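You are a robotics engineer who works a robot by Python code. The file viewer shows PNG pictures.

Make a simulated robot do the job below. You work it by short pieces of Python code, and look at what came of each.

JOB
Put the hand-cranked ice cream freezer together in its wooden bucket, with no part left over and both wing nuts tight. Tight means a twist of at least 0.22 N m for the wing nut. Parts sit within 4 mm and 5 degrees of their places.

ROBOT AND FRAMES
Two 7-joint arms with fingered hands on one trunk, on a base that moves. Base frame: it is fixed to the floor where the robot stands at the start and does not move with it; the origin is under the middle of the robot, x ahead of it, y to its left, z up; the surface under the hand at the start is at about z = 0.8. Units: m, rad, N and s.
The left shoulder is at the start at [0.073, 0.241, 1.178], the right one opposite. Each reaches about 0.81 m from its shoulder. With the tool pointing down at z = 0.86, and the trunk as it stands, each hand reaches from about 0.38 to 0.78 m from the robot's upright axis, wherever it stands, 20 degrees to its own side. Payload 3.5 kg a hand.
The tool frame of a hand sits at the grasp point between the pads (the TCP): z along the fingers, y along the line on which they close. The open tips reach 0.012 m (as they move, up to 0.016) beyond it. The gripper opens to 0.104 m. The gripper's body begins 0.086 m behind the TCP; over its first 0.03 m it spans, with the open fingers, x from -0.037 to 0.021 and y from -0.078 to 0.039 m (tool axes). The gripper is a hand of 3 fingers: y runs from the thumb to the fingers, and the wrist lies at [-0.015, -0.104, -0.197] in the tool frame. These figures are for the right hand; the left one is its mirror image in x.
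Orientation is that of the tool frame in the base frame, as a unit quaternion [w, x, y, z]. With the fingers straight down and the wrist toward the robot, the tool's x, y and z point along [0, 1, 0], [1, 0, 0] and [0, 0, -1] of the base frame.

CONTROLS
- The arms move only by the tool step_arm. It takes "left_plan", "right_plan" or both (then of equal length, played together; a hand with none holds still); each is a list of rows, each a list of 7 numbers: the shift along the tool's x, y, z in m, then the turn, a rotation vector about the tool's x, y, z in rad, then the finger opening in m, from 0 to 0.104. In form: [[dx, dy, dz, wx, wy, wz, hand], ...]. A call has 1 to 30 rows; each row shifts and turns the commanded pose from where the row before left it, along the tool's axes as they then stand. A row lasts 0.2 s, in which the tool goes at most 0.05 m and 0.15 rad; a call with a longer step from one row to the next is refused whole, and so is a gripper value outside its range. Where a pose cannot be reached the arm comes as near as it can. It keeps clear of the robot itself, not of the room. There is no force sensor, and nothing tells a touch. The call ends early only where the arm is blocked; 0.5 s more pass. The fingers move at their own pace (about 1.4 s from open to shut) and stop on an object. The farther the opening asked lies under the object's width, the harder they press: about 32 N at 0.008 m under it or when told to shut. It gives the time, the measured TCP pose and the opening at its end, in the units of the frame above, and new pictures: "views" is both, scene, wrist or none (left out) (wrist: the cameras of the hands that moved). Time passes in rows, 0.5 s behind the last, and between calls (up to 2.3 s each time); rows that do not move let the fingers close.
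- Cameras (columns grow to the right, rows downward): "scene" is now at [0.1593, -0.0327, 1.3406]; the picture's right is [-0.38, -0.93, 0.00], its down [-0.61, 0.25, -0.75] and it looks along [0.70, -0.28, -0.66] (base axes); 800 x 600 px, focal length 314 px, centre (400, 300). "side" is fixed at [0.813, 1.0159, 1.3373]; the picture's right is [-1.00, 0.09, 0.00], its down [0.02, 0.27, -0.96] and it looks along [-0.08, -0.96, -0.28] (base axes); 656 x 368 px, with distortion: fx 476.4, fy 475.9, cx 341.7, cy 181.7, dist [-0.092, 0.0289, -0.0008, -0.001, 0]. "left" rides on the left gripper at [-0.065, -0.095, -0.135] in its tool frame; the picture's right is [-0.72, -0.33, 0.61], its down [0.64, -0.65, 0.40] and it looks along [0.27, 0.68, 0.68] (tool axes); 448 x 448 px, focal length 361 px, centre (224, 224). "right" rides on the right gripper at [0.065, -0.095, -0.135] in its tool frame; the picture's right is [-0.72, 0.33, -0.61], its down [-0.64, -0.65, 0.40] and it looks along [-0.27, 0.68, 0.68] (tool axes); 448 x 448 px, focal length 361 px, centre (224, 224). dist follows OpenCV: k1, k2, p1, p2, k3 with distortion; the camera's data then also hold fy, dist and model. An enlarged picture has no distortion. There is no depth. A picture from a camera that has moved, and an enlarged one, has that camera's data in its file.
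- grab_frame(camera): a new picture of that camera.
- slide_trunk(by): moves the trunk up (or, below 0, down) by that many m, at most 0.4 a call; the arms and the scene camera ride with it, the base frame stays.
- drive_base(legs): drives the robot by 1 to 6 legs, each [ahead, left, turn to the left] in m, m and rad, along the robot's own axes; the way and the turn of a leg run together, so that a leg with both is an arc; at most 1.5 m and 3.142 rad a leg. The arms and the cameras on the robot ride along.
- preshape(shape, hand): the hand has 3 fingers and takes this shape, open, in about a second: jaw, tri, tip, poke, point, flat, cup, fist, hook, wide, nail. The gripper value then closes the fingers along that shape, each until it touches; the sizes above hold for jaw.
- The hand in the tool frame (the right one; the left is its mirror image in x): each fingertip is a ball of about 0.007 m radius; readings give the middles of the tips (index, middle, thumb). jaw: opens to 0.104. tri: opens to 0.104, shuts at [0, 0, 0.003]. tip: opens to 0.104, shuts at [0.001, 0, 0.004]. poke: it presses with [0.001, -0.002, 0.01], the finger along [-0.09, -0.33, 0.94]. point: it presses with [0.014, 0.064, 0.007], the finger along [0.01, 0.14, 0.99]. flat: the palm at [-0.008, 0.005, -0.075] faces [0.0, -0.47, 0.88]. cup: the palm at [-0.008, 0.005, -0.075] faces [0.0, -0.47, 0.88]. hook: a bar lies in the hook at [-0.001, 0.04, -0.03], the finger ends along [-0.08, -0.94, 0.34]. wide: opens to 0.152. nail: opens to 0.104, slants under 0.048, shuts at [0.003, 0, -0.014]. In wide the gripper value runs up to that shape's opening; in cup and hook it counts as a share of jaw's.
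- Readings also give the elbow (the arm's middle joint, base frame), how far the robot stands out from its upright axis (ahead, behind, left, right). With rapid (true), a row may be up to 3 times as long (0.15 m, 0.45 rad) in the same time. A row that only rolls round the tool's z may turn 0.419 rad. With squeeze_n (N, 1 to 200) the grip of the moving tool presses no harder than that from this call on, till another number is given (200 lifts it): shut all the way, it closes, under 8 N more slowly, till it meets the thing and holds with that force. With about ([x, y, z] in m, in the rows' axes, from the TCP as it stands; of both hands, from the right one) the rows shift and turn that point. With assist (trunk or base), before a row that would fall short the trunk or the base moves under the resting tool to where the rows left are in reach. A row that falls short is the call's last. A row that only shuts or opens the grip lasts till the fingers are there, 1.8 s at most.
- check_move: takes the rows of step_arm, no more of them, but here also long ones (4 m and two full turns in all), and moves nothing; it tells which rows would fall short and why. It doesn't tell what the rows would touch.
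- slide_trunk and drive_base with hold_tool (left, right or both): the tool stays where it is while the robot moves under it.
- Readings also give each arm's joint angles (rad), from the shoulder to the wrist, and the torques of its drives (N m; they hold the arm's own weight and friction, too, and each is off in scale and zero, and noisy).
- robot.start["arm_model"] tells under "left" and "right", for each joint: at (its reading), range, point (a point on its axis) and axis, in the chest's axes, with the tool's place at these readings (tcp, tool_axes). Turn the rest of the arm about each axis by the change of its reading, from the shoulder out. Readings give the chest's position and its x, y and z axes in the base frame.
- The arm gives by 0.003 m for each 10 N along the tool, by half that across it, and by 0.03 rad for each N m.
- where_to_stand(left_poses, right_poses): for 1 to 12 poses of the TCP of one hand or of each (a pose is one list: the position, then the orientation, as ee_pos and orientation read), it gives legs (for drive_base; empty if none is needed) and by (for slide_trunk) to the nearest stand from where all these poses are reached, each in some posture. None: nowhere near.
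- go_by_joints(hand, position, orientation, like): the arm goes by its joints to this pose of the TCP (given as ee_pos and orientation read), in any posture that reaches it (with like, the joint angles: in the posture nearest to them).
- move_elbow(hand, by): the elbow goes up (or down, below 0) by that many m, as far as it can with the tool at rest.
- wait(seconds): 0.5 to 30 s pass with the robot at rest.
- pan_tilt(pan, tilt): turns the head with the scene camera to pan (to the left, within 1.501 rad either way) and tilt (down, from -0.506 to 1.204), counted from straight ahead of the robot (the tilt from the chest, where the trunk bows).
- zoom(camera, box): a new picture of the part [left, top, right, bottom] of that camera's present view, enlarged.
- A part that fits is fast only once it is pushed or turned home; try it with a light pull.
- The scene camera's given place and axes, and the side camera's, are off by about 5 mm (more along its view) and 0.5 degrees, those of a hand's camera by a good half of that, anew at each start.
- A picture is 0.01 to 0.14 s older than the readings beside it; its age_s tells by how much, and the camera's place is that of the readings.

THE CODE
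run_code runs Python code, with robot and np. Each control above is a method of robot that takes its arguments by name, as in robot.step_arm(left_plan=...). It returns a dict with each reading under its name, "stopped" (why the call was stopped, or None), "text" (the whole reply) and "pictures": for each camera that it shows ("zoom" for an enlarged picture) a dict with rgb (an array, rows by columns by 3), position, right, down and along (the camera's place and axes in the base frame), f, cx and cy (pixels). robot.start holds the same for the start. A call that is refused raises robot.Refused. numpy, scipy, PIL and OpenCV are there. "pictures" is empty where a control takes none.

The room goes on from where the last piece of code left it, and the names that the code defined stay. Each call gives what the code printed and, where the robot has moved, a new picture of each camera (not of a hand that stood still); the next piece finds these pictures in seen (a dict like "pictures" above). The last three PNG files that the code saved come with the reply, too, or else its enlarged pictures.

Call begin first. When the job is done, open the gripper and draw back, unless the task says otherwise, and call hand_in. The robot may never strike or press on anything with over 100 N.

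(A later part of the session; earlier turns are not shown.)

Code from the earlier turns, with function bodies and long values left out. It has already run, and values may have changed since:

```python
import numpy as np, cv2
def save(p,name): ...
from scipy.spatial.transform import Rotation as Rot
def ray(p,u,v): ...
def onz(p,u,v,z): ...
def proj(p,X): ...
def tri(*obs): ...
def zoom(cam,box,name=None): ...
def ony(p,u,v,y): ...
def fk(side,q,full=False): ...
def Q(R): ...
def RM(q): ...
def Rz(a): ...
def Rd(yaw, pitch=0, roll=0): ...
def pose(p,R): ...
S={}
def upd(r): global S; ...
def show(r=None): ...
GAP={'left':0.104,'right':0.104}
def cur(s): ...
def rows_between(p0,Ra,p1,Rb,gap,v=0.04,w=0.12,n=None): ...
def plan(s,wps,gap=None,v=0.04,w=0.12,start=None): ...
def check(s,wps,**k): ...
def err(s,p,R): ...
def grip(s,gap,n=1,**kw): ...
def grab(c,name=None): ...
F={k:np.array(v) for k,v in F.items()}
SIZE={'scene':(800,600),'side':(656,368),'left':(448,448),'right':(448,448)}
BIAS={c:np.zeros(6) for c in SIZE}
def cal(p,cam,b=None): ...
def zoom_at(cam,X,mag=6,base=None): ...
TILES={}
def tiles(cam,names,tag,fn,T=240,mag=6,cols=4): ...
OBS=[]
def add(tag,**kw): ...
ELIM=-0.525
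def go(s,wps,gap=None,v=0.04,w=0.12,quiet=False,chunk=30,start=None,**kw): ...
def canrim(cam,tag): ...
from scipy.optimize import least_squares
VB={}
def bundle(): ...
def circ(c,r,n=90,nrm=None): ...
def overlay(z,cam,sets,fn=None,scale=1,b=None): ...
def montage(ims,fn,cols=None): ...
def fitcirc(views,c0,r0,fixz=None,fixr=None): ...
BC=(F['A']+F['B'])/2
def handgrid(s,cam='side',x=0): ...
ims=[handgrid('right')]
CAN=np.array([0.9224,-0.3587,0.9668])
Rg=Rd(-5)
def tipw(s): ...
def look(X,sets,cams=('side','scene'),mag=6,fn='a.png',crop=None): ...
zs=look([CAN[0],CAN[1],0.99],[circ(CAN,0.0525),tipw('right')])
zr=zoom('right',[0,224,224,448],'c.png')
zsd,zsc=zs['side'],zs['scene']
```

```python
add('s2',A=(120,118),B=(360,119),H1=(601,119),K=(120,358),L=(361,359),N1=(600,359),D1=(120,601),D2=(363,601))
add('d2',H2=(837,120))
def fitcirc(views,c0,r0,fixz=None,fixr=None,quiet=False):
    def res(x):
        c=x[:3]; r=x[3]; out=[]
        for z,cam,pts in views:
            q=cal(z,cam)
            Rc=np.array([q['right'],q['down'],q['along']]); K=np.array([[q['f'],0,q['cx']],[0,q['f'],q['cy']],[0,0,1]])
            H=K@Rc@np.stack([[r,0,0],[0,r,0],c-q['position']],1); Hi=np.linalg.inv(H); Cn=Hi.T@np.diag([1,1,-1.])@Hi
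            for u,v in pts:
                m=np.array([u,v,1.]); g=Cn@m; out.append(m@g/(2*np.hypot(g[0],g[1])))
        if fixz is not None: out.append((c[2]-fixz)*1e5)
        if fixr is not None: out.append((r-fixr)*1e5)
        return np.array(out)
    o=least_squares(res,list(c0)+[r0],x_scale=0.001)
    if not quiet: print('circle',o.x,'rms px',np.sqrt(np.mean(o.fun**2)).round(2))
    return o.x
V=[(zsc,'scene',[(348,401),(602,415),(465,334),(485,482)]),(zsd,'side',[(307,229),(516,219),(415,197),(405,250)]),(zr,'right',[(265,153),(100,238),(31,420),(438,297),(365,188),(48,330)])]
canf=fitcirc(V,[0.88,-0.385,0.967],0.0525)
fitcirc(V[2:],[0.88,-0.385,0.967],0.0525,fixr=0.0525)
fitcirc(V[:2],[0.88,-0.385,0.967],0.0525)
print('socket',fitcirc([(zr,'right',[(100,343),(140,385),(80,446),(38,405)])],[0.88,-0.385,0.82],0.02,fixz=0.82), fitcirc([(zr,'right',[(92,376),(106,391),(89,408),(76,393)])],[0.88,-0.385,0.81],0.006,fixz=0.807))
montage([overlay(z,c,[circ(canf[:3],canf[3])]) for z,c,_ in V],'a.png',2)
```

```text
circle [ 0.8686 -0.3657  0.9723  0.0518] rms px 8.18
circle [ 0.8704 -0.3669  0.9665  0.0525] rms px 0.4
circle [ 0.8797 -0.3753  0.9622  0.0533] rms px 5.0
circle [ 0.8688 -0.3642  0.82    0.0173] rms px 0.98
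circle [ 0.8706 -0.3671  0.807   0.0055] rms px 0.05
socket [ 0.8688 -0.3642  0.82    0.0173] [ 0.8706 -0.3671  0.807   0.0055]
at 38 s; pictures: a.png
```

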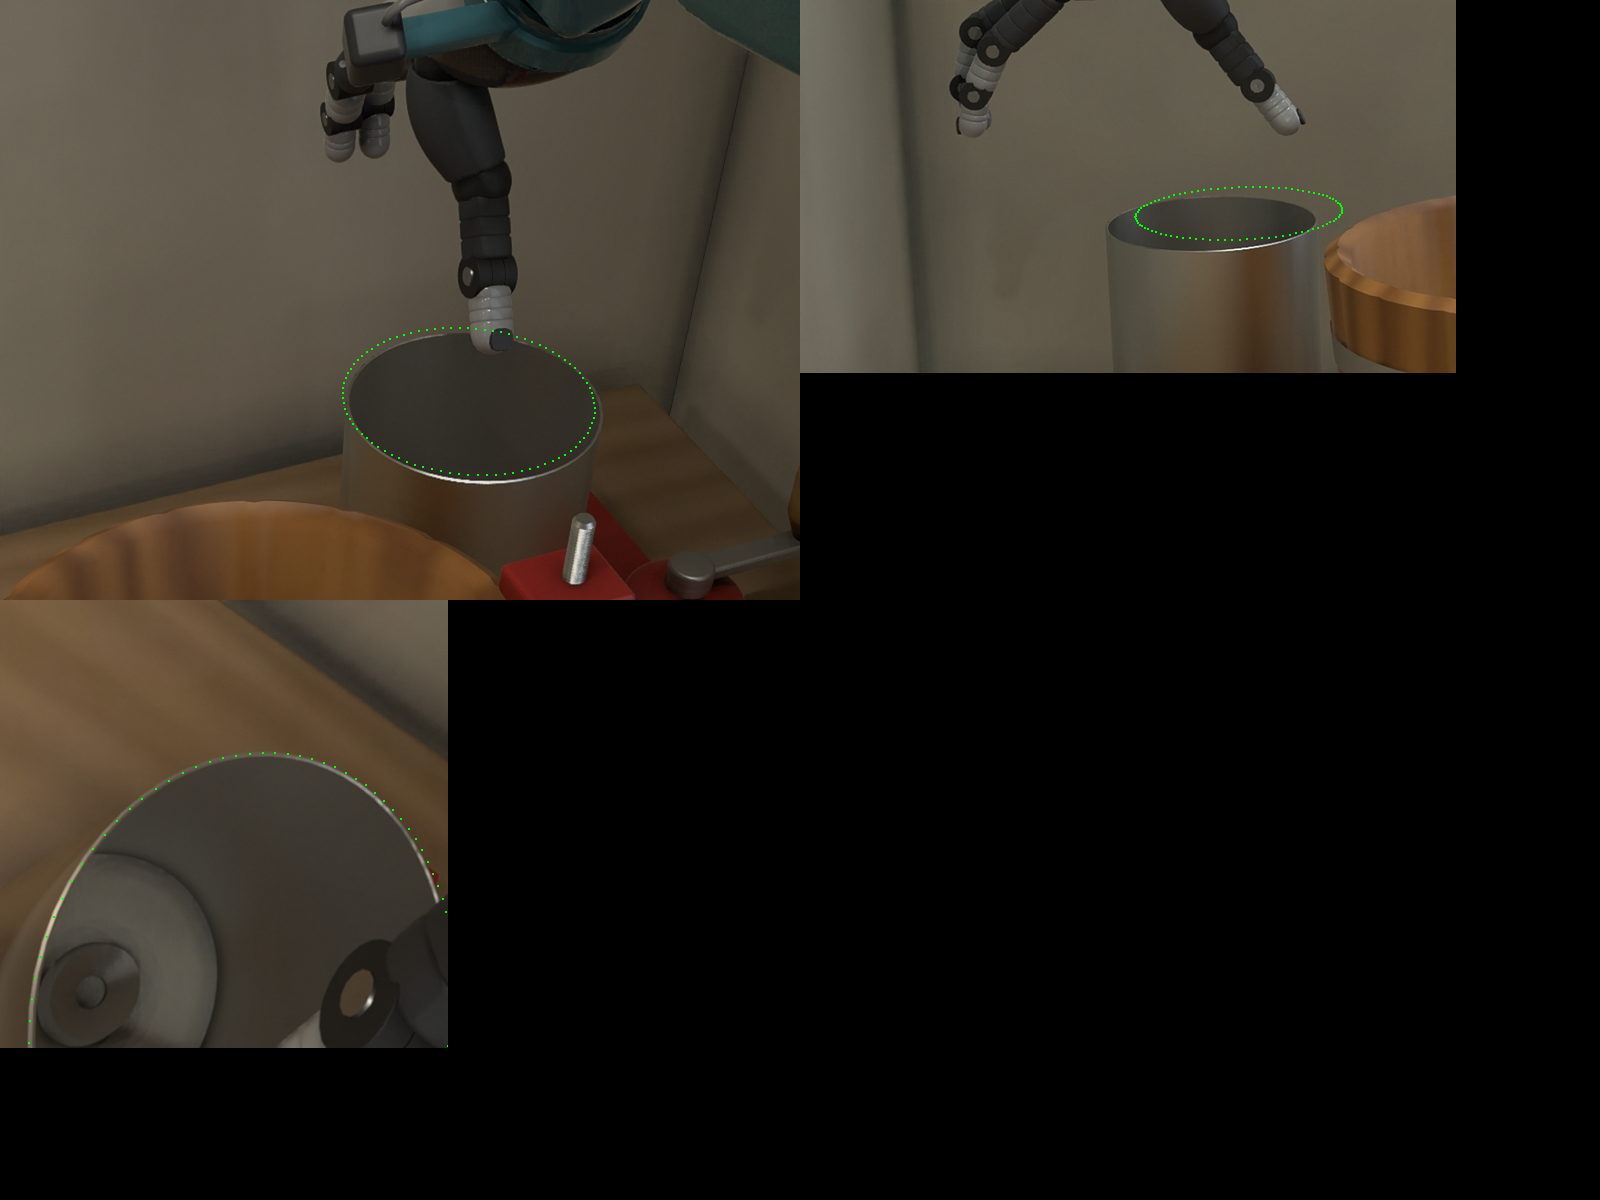

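```python
upd(robot.wait(seconds=2))
C1=np.array([0.8704,-0.3669,0.9665])
zs=look([0.88,-0.36,0.99],[circ(C1,0.0525),tipw('right')],cams=('side','scene'))
zr=zoom('right',[0,224,224,448]); overlay(zr,'right',[circ(C1,0.0525)],'b.png')
```

```text
at 40 s; pictures: scene, side, a.png, b.png
```

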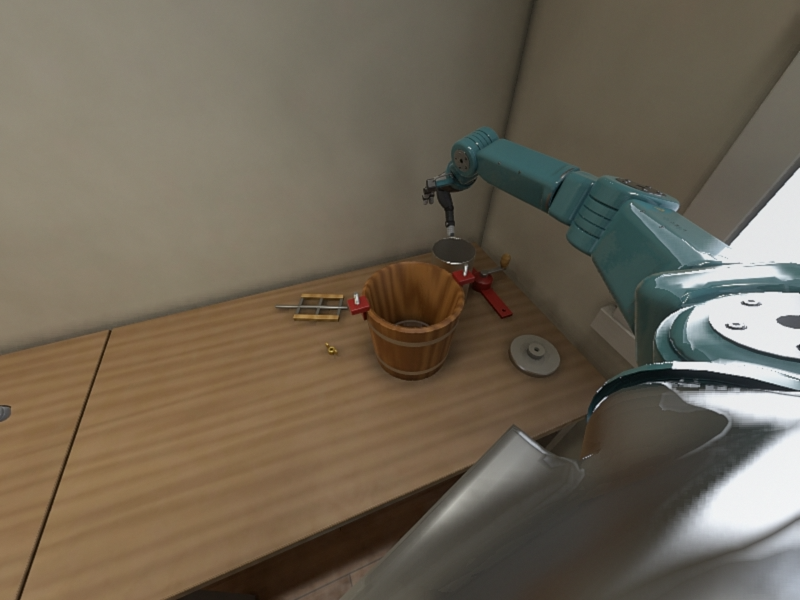

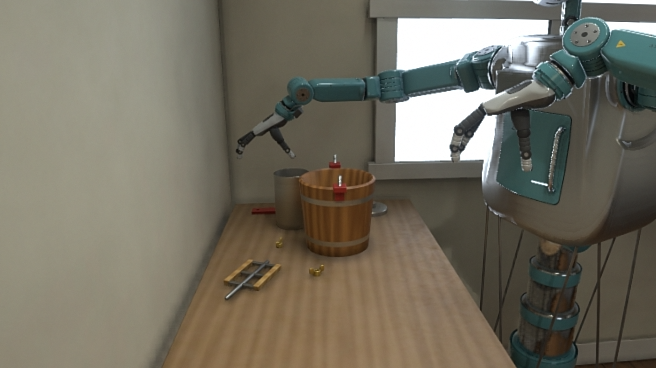

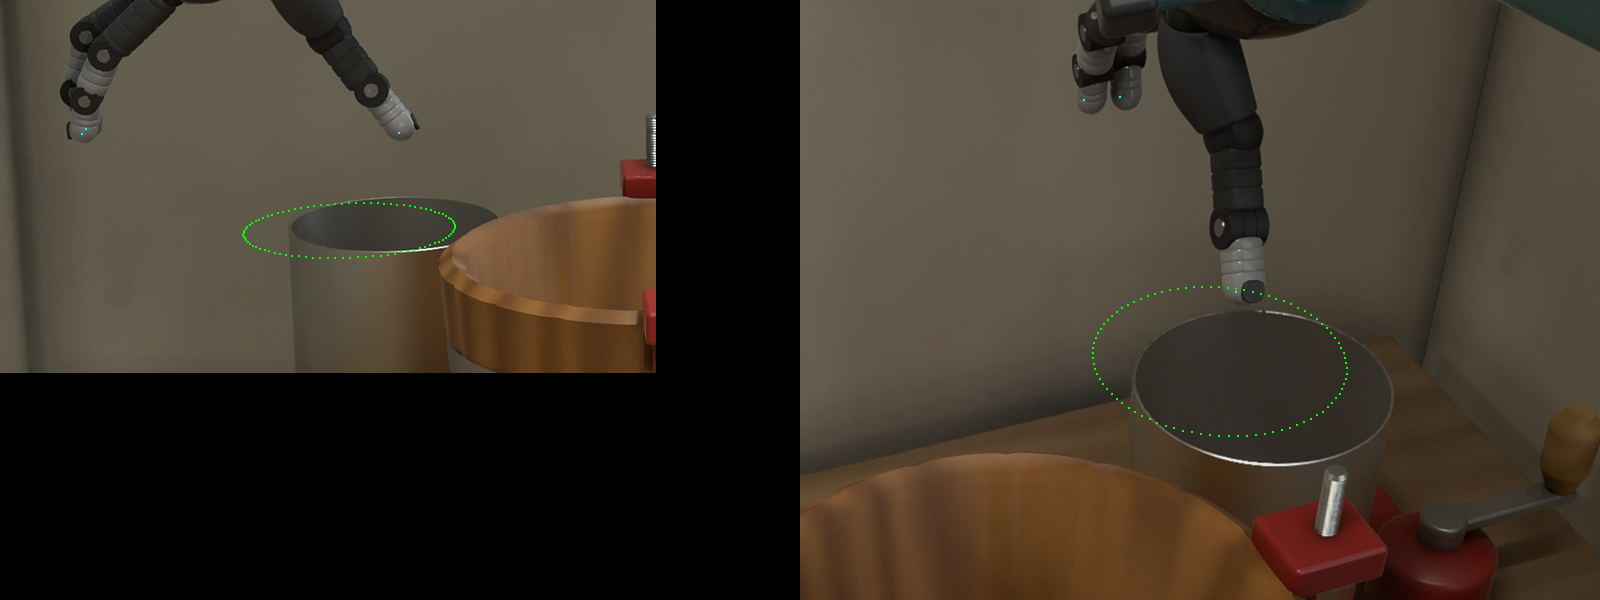

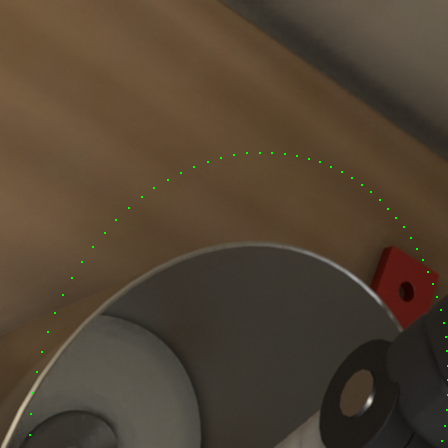

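```python
zs_old=zs; zr_old=zr
upd(robot.wait(seconds=4))
V=[(zs_old['scene'],'scene',[(333,380),(594,397),(455,310),(478,465)]),(zs_old['side'],'side',[(289,229),(400,197),(385,251)]),(zr_old,'right',[(250,242),(100,308),(10,425),(400,325),(345,268)])]
canf=fitcirc(V,[0.85,-0.385,0.967],0.0525)
C1=canf[:3]
zs=look([0.88,-0.36,0.99],[circ(C1,0.0525),tipw('right')],cams=('side','scene'))
zr=zoom('right',[0,224,224,448]); overlay(zr,'right',[circ(C1,0.0525)],'b.png')
```

```text
circle [ 0.8457 -0.3719  0.9684  0.0532] rms px 2.14
at 44 s; pictures: scene, side, a.png, b.png
```

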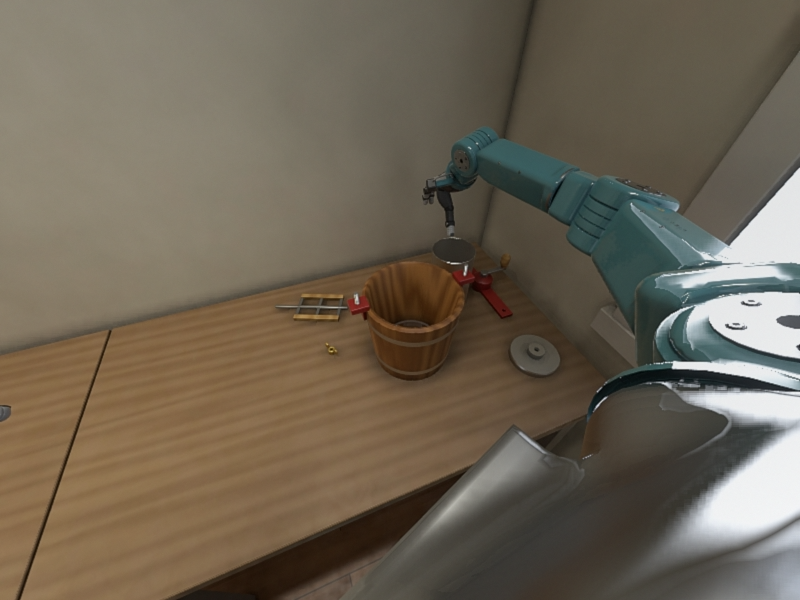

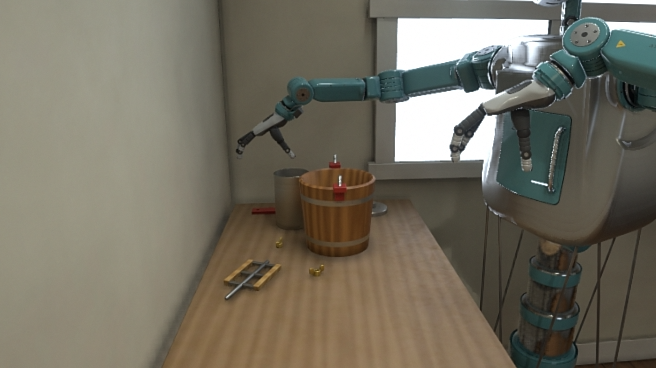

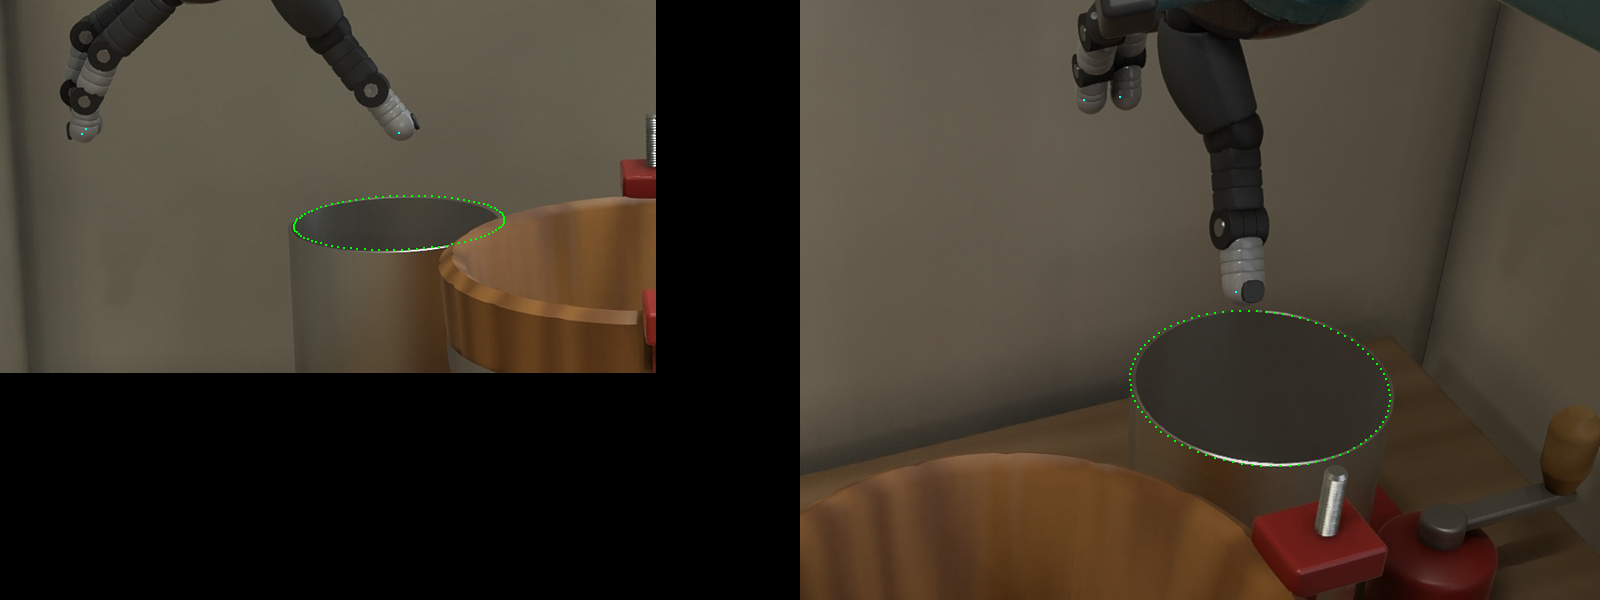

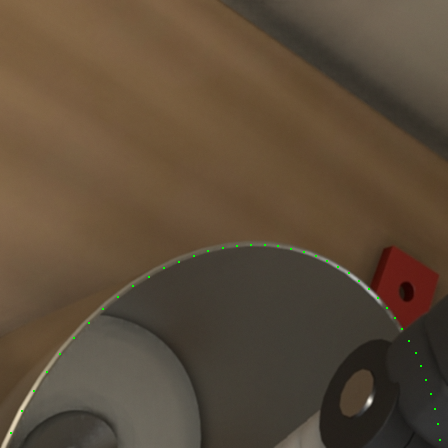

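```python
KN=[]  # known points: (pic,cam,X,uv)
tw=tipw('right')
KN+=[(zs['scene'],'scene',tw[0],(290,97)),(zs['scene'],'scene',tw[1],(326,95)),(zs['scene'],'scene',tw[2],(443,284)),(zs['side'],'side',tw[0],(83,128)),(zs['side'],'side',tw[2],(400,126))]
def bundle(pr=True):
    names=sorted({o[1] for o in OBS}); tags=sorted({o[0] for o in OBS}); cams=list(SIZE)
    x0=np.concatenate([F[n] for n in names]+[BIAS[c] for c in cams]+[np.zeros(6)]*len(tags))
    def un(x):
        P={n:x[3*i:3*i+3] for i,n in enumerate(names)}; k=3*len(names)
        Bc={c:x[k+6*i:k+6*i+6] for i,c in enumerate(cams)}; k+=24
        Vv={t:x[k+6*i:k+6*i+6] for i,t in enumerate(tags)}
        return P,Bc,Vv
    def res(x,pr=False):
        P,Bc,Vv=un(x); r=[]
        for t,n,u,v in OBS:
            q=TILES[(t,n)]; e=proj(cal(q,q['cam'],Bc[q['cam']]+Vv[t]),P[n])-[u,v]
            sg=3.0 if n.startswith('D') else 1.5
            r+=list(e/sg)
            if pr and np.abs(e).max()>3: print('  res',t,n,e)
        for z,c,X,uv in KN:
            e=(proj(cal(z,c,Bc[c]),X)-uv)*np.linalg.norm(X-z['position'])/z['f']; r+=list(e/0.0015)
            if pr: print('  kn',c,np.round(e*1000,1))
        for c in cams:
            s=1 if c in('scene','side') else 0.6
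            r+=list(Bc[c]/(s*np.array([.004,.004,.007,.007,.007,.007])))
        for t in tags:
            s=0.05 if t.startswith('d') else 1
            r+=list(Vv[t]/(s*np.array([.0008]*3+[.0012]*3)))
        return np.array(r)
    o=least_squares(res,x0,x_scale=0.001)
    P,Bc,Vv=un(o.x); res(o.x,True)
    cov=np.linalg.inv(o.jac.T@o.jac); sd_=np.sqrt(np.diag(cov))
    for i,n in enumerate(names): F[n]=P[n].copy(); print(n,F[n],np.round(sd_[3*i:3*i+3]*1000,1))
    for c in cams: BIAS[c]=Bc[c].copy(); print(c,np.round(BIAS[c][:3]*1000,1),np.round(np.degrees(BIAS[c][3:]),2))
    for t in tags: VB[t]=Vv[t].copy()
    print('cost',2*o.cost,len(o.fun)-len(o.x))
bundle(); BC=(F['A']+F['B'])/2
canf=fitcirc(V,[0.85,-0.375,0.967],0.0525); fitcirc(V[2:],[0.85,-0.375,0.967],0.0525,fixr=0.0525); fitcirc(V[:2],[0.85,-0.375,0.967],0.0525)
CAN=canf[:3].copy()
go('right',[([CAN[0],CAN[1],1.02],Rg),([CAN[0],CAN[1],0.985],Rg)],gap=0.132,v=0.025)
zs=look([CAN[0],CAN[1],0.98],[circ(CAN,0.0525),tipw('right')],cams=('side','scene'))
```

```text
res d1 N2 [-3.2024 -0.3636]
  res d1 D2 [3.1664 0.4654]
  kn scene [-0.2 -0.3]
  kn scene [-0.5 -0.9]
  kn scene [-0.7  1.5]
  kn side [0. 0.]
  kn side [0.4 0.7]
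A [ 0.7259 -0.0937  1.029 ] [0.9 1.  1.1]
B [ 0.7214 -0.322   1.0293] [0.9 1.  1. ]
D1 [0.9905 0.0818 0.8056] [1.6 1.4 1.9]
D2 [ 0.9079 -0.1008  0.8061] [1.3 1.2 1.7]
H1 [ 0.7392 -0.4852  0.8091] [1.3 1.7 2. ]
H2 [ 0.9677 -0.4903  0.8087] [1.4 1.7 1.6]
K [ 0.8532 -0.4875  0.8524] [1.2 1.6 1.5]
L [ 0.5913 -0.4639  0.835 ] [2.3 3.  3.9]
N1 [ 0.7877 -0.0282  0.8113] [1.1 1.1 1.5]
N2 [ 0.8844 -0.2017  0.8124] [1.1 1.2 1.5]
scene [-2.4  5.   2.1] [ 0.28 -0.56 -0.34]
side [-0.7  0.9  0.5] [-0.2  -0.13  0.31]
left [-3.4  2.   3.7] [-0.32 -0.03 -0.03]
right [-1.5  2.5 -1.8] [-0.17  0.11  0.04]
cost 47.01214020773527 90
circle [ 0.8469 -0.3711  0.9657  0.0531] rms px 1.42
circle [ 0.8466 -0.37    0.9675  0.0525] rms px 0.41
circle [ 0.8485 -0.3728  0.9649  0.053 ] rms px 0.42
right at [ 0.8482 -0.3686  0.9836] err mm [ 1.3  2.5 -1.4] deg [-0.1  0.2  0.2] gap 0.131 elb [0.4768, -0.4628, 1.2223] q [0.937, 1.312, -1.004, 1.47, 1.033, -0.888, 0.663]
at 46 s; pictures: scene, right, side, a.png
```

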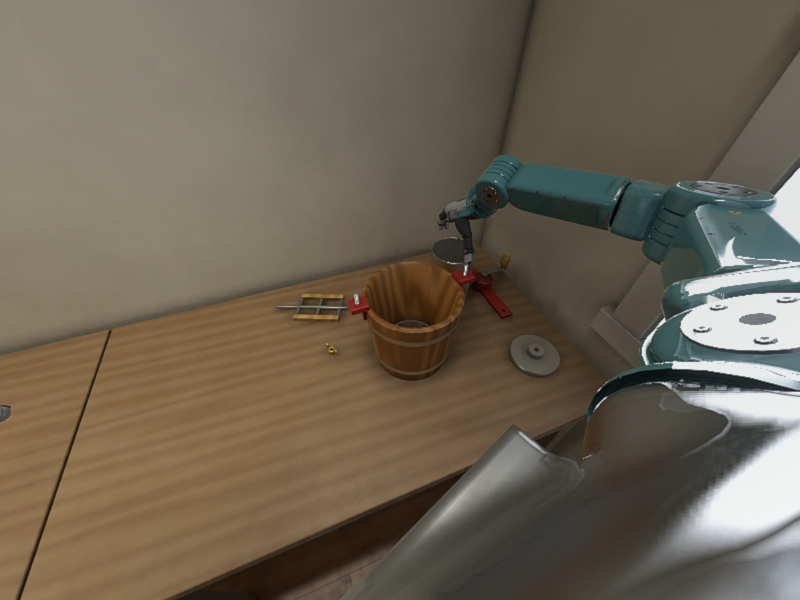

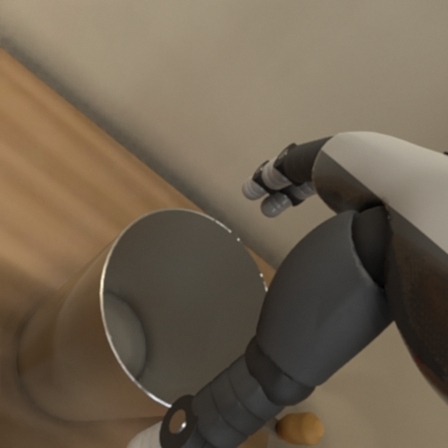

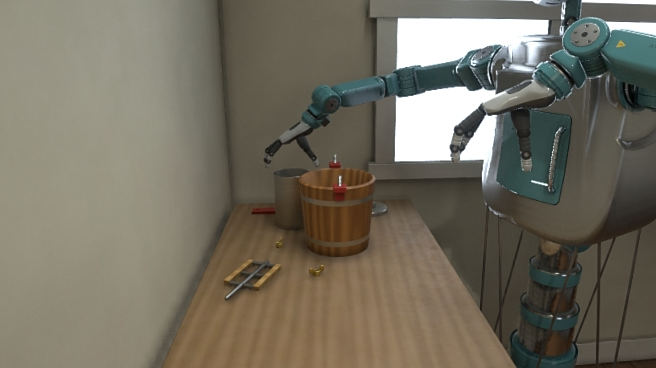

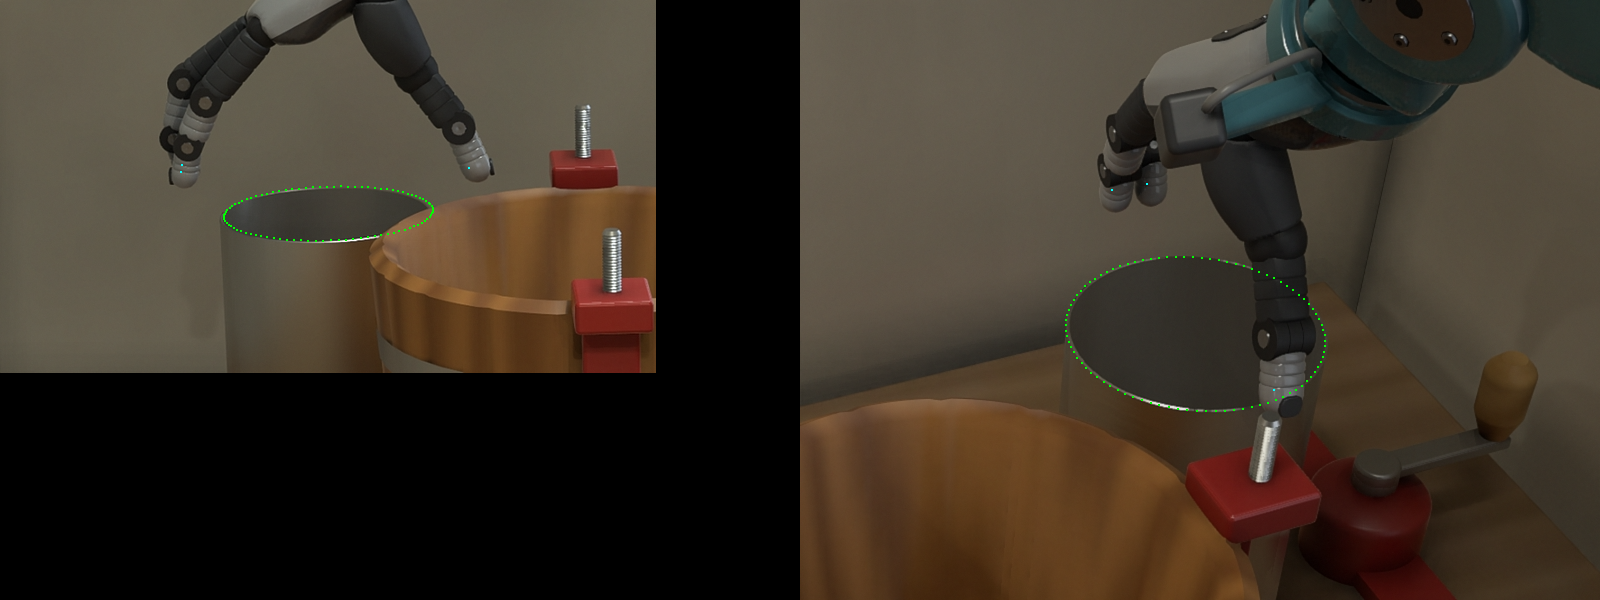

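```python
EST={}
def meas(s): return np.array(S[s+'_ee_pos']),RM(S[s+'_orientation'])
def reset(s): p,R=meas(s); EST[s]=[p,R,1]
def cur(s): return EST[s][0].copy(),EST[s][1].copy()
def fuse(s,p,R,k=None):
    pm,Rm=meas(s); dp=pm-p; dr=Rot.from_matrix(Rm@R.T).as_rotvec(); n=EST[s][2]
    if k is None:
        if np.linalg.norm(dp)>0.006 or np.linalg.norm(dr)>0.03: print('  (pose reset)'); reset(s); return dp,np.degrees(dr)
        k=max(1/(n+1),0.2)
    EST[s]=[p+k*dp,Rot.from_rotvec(k*dr).as_matrix()@R,n+1]
    return dp,np.degrees(dr)
def go(s,wps,gap=None,v=0.04,w=0.12,quiet=False,chunk=30,k=None,**kw):
    if gap is not None: GAP[s]=gap
    rows,p,R=plan(s,wps,v=v,w=w); bad=False
    for i in range(0,len(rows),chunk):
        r=upd(robot.step_arm(**{s+'_plan':rows[i:i+chunk]},**kw))
        if r.get('stopped'): bad=True; break
        if S['right_elbow'][1]<ELIM and s=='right' and i+chunk<len(rows): print('ELBOW near wall',S['right_elbow']); bad=True; break
    e=fuse(s,p,R,k=1 if bad else k)
    if bad: reset(s)
    if not quiet: print(s,'at',cur(s)[0],'meas-cmd mm',np.round(e[0]*1000,1),'deg',np.round(e[1],1),'gap',S[s+'_finger_gap'],'elb',S[s+'_elbow'],'q',S[s+'_joint angles'])
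    return r
reset('left'); EST['right']=[np.array([0.8469,-0.3707,0.9845]),Rg.copy(),3]
go('right',[([CAN[0]+0.0005,CAN[1],0.953],Rg)],v=0.012)
grip('right',0.085,n=2)
print(S['right_joint torques'])
go('right',[([CAN[0]+0.0005,CAN[1],0.985],Rg)],v=0.008)
print(S['right_joint torques'],S['right_fingertips'])
zs=look([CAN[0],CAN[1],0.98],[circ(CAN+[0,0,0.032],0.0525),tipw('right')],cams=('side','scene'))
```

```text
right at [ 0.8473 -0.3709  0.9531] meas-cmd mm [-0.4  0.9  0.5] deg [-0.1  0.2  0.2] gap 0.131 elb [0.4827, -0.4581, 1.2117] q [0.89, 1.281, -1.019, 1.421, 1.005, -0.819, 0.675]
right gap 0.1053 tips [[0.0057, 0.061, 0.0019], [-0.0107, 0.058, 0.0044], [0.0002, -0.0616, 0.0014]] pos [0.8481, -0.3717, 0.9541]
[10.3, 7.53, 5.84, 0.07, 0.13, 0.17, 0.03]
right at [ 0.8472 -0.3712  0.9846] meas-cmd mm [-0.8 -0.2 -1.9] deg [-0.2  0.2  0.2] gap 0.0942 elb [0.4807, -0.4614, 1.2235] q [0.929, 1.316, -0.988, 1.47, 1.038, -0.892, 0.654]
[11.57, 8.53, 7.48, 0.61, 0.06, 0.47, 0.16] [[0.0061, 0.0439, 0.0069], [-0.0106, 0.0506, 0.0035], [0.0004, -0.0451, 0.0051]]
at 50 s; pictures: scene, right, side, a.png
```

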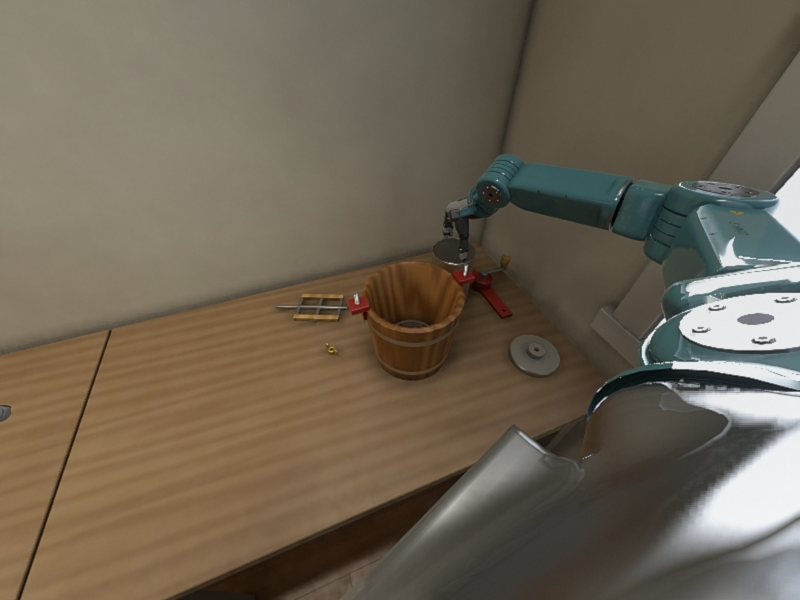

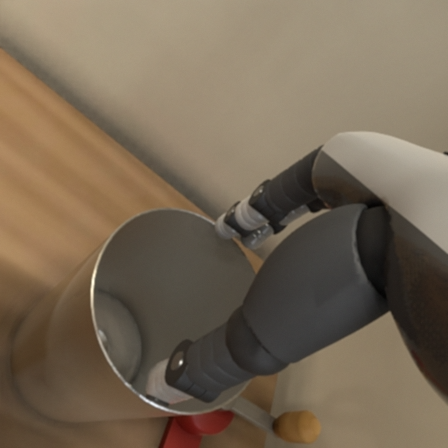

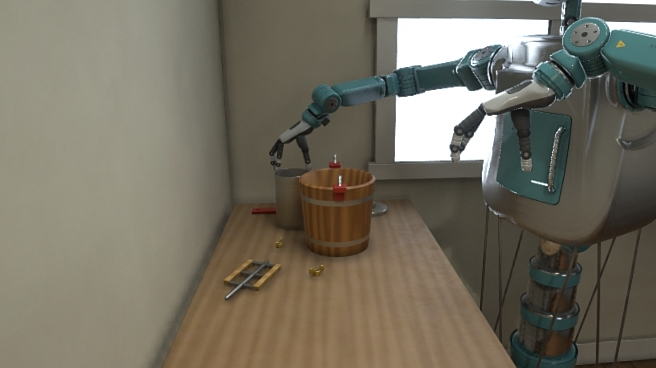

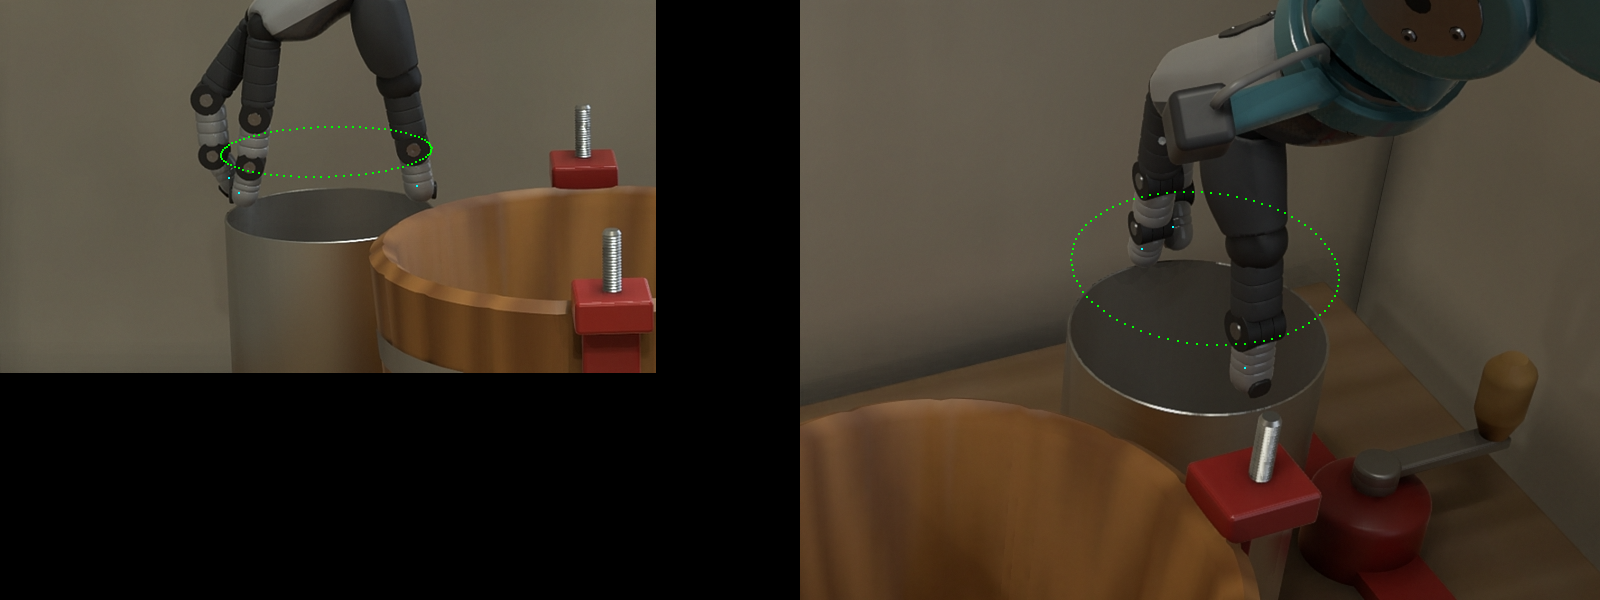

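```python
go('right',[([CAN[0]+0.0005,CAN[1],0.995],Rg)],v=0.01)
grip('right',0.13)
zr=zoom('right',[80,200,300,420],'b.png')
zs=look([CAN[0],CAN[1],0.98],[],cams=('side','scene'))
```

```text
right at [ 0.8473 -0.3709  0.9952] meas-cmd mm [-0.3  0.9  0.8] deg [-0.2  0.2  0.2] gap 0.0883 elb [0.4774, -0.4643, 1.2264] q [0.944, 1.323, -0.977, 1.48, 1.047, -0.92, 0.646]
right gap 0.1299 tips [[0.0062, 0.071, -0.0055], [-0.0113, 0.0715, -0.0047], [0.0005, -0.0719, -0.0057]] pos [0.847, -0.3702, 0.9955]
at 52 s; pictures: scene, right, side, b.png, a.png
```

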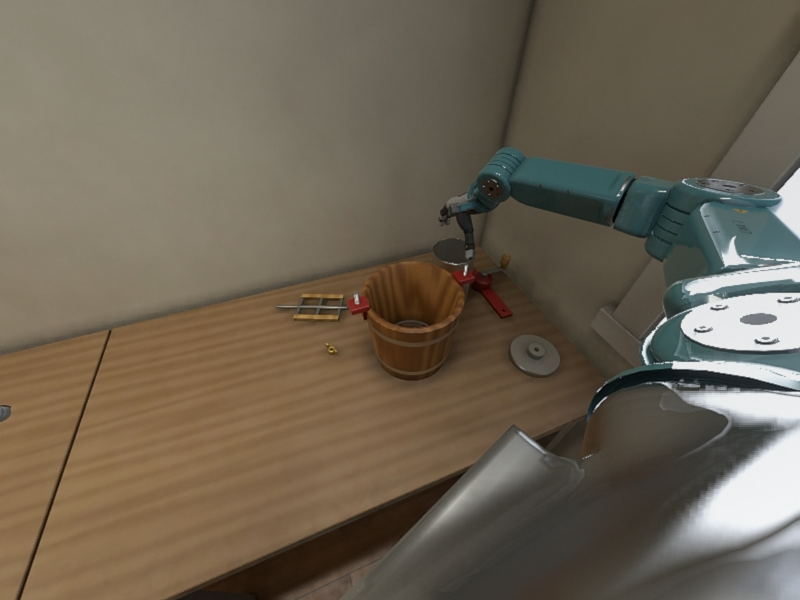

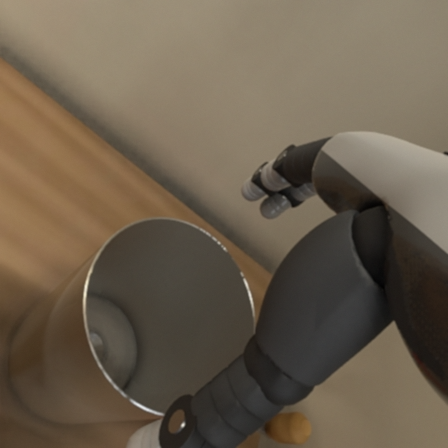

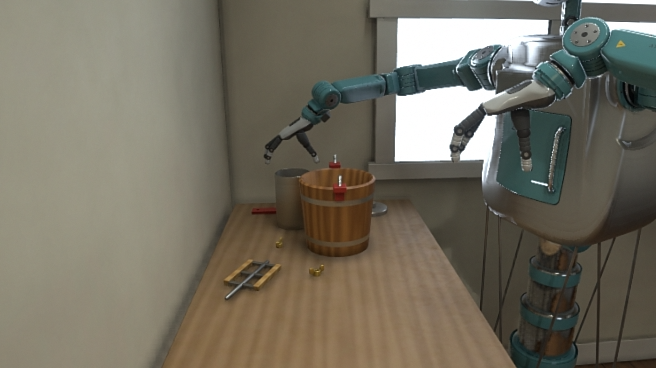

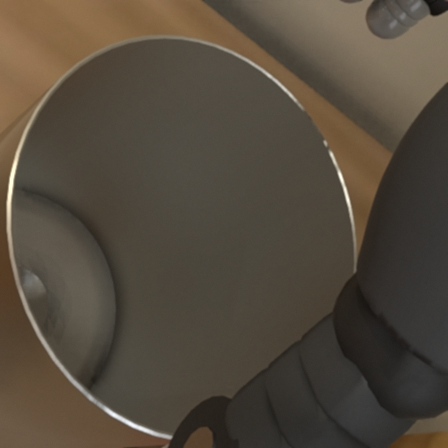

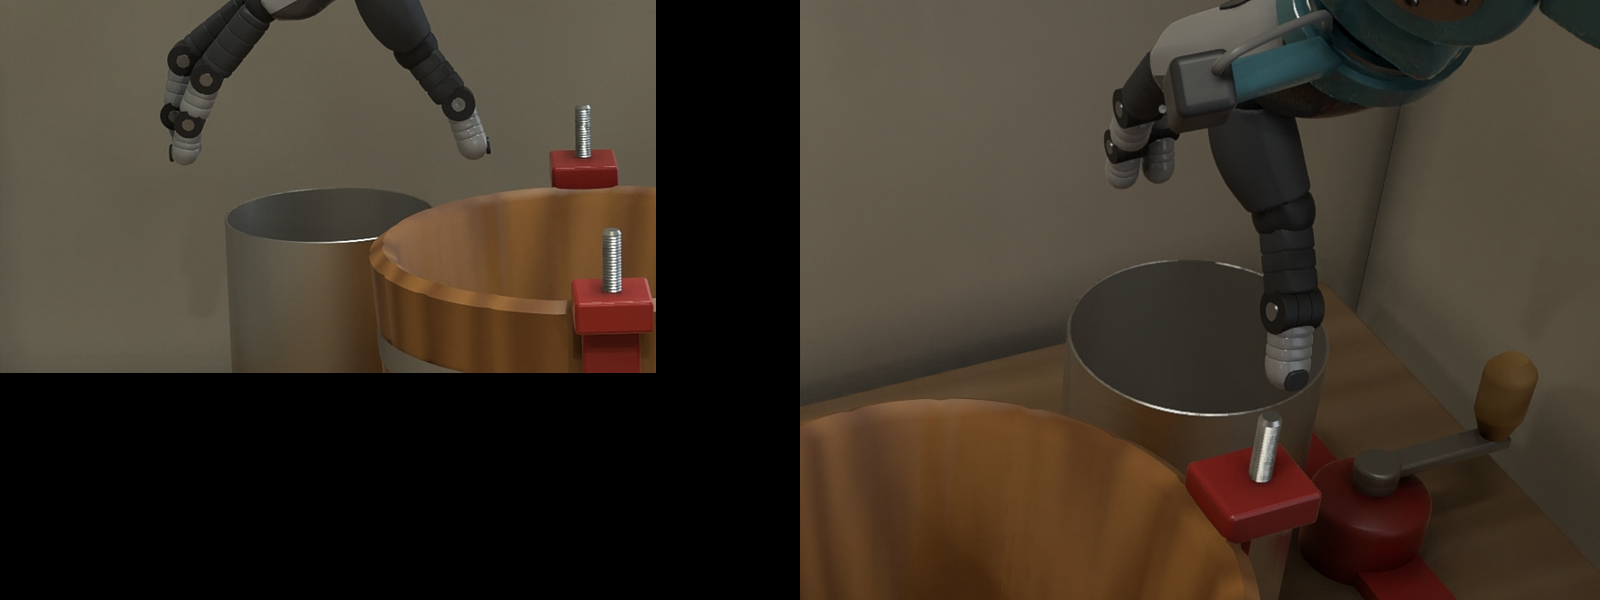

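```python
V=[(zs['scene'],'scene',[(267,327),(529,346),(385,261),(415,415)]),(zs['side'],'side',[(226,218),(335,188),(325,242)]),(zr,'right',[(160,36),(7,235),(357,250),(120,418),(60,78),(300,103)])]
canf=fitcirc(V,CAN,0.0525); CAN=canf[:3].copy()
go('right',[([CAN[0],CAN[1],0.956],Rg)],v=0.012)
ims=[]
def snap(X,mag=6,cam='side',sets=()):
    z=zoom_at(cam,X,mag=mag); ims.append(overlay(z,cam,list(sets))); return z
grip('right',0.0,n=1,squeeze_n=200); snap([CAN[0],CAN[1],0.98])
grip('right',0.0,n=8); snap([CAN[0],CAN[1],0.98])
go('right',[([CAN[0],CAN[1],0.959],Rg)],v=0.002); snap([CAN[0],CAN[1],0.98]); print(S['right_fingertips'])
go('right',[([CAN[0],CAN[1],0.963],Rg)],v=0.002); snap([CAN[0],CAN[1],0.98]); print(S['right_fingertips'])
montage(ims,'a.png',2)
```

```text
circle [ 0.8458 -0.3714  0.965   0.0528] rms px 0.75
right at [ 0.846  -0.3713  0.9558] meas-cmd mm [ 0.9  0.4 -0.8] deg [-0.2  0.3  0.2] gap 0.13 elb [0.4783, -0.4601, 1.2155] q [0.876, 1.288, -1.0, 1.431, 1.007, -0.826, 0.674]
right gap 0.0997 tips [[0.0068, 0.0589, 0.0018], [-0.0116, 0.0568, 0.004], [-0.0003, -0.0565, 0.0016]] pos [0.8465, -0.3719, 0.9571]
right gap 0.0999 tips [[0.0068, 0.0589, 0.0018], [-0.0116, 0.0568, 0.004], [-0.0003, -0.0565, 0.0016]] pos [0.8465, -0.3719, 0.9571]
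right at [ 0.8455 -0.3714  0.9585] meas-cmd mm [-1.2 -0.3 -2.4] deg [-0.1  0.4  0.2] gap 0.0999 elb [0.4803, -0.4586, 1.2161] q [0.876, 1.295, -0.998, 1.442, 1.009, -0.833, 0.675]
[[0.0073, 0.0588, 0.0025], [-0.0116, 0.0568, 0.004], [-0.0003, -0.0565, 0.0016]]
right at [ 0.8457 -0.3711  0.9628] meas-cmd mm [-0.2  1.3 -0.8] deg [0.  0.3 0.4] gap 0.1 elb [0.4813, -0.4588, 1.2175] q [0.885, 1.297, -0.993, 1.445, 1.012, -0.843, 0.672]
[[0.0068, 0.0591, 0.0021], [-0.0116, 0.0568, 0.004], [-0.0003, -0.0565, 0.0016]]
at 59 s; pictures: scene, right, side, a.png
```

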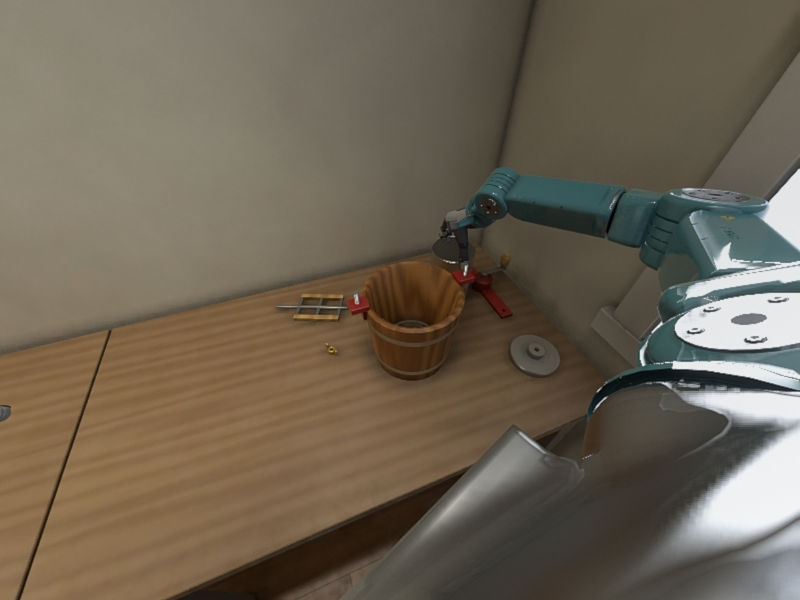

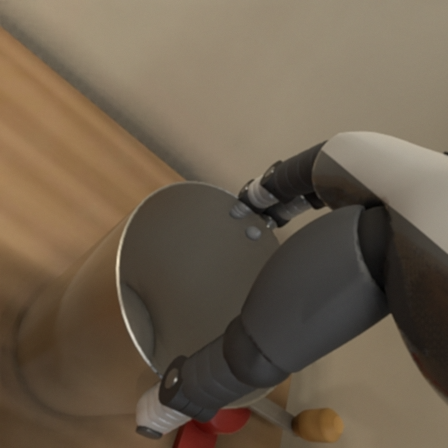

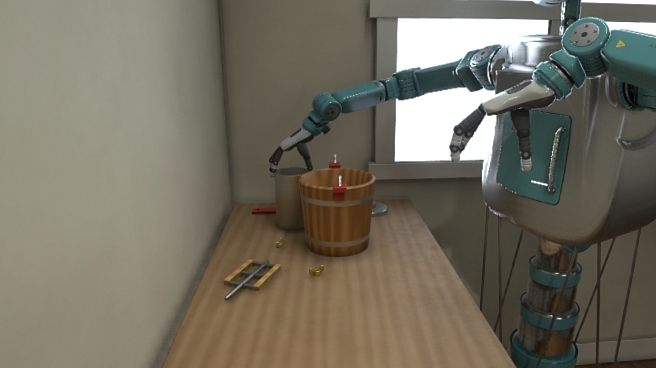

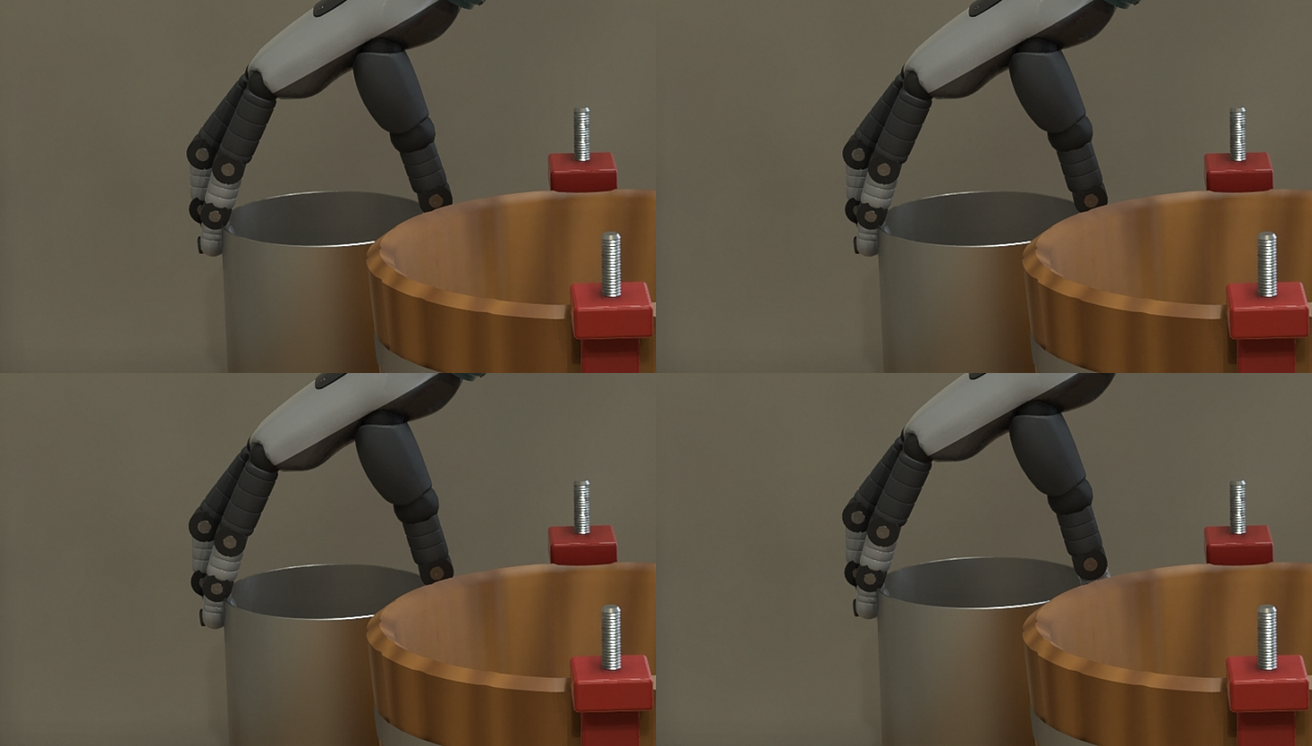

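```python
ims=[]
zr0=zoom('right',[80,160,330,410]); ims.append(overlay(zr0,'right',[]))
go('right',[([CAN[0],CAN[1],0.99],Rg)],v=0.005); print(S['right_fingertips'],S['right_joint torques'])
ims.append(overlay(zoom('right',[80,160,330,410]),'right',[]))
upd(robot.wait(seconds=3))
ims.append(overlay(zoom('right',[80,160,330,410]),'right',[]))
montage(ims,'a.png')
z=zoom('side',[240,130,420,260],'b.png')
```

```text
right at [ 0.8458 -0.3712  0.9899] meas-cmd mm [ 0.2  1.  -0.7] deg [ 0.2 -0.3  0.2] gap 0.1 elb [0.4767, -0.463, 1.2264] q [0.913, 1.328, -0.965, 1.487, 1.038, -0.892, 0.66]
[[0.0068, 0.0591, 0.0021], [-0.0116, 0.0568, 0.004], [-0.0003, -0.0565, 0.0016]] [14.09, 9.94, 9.4, 0.67, -0.02, 0.57, 0.19]
at 63 s; pictures: scene, right, side, a.png, b.png
```

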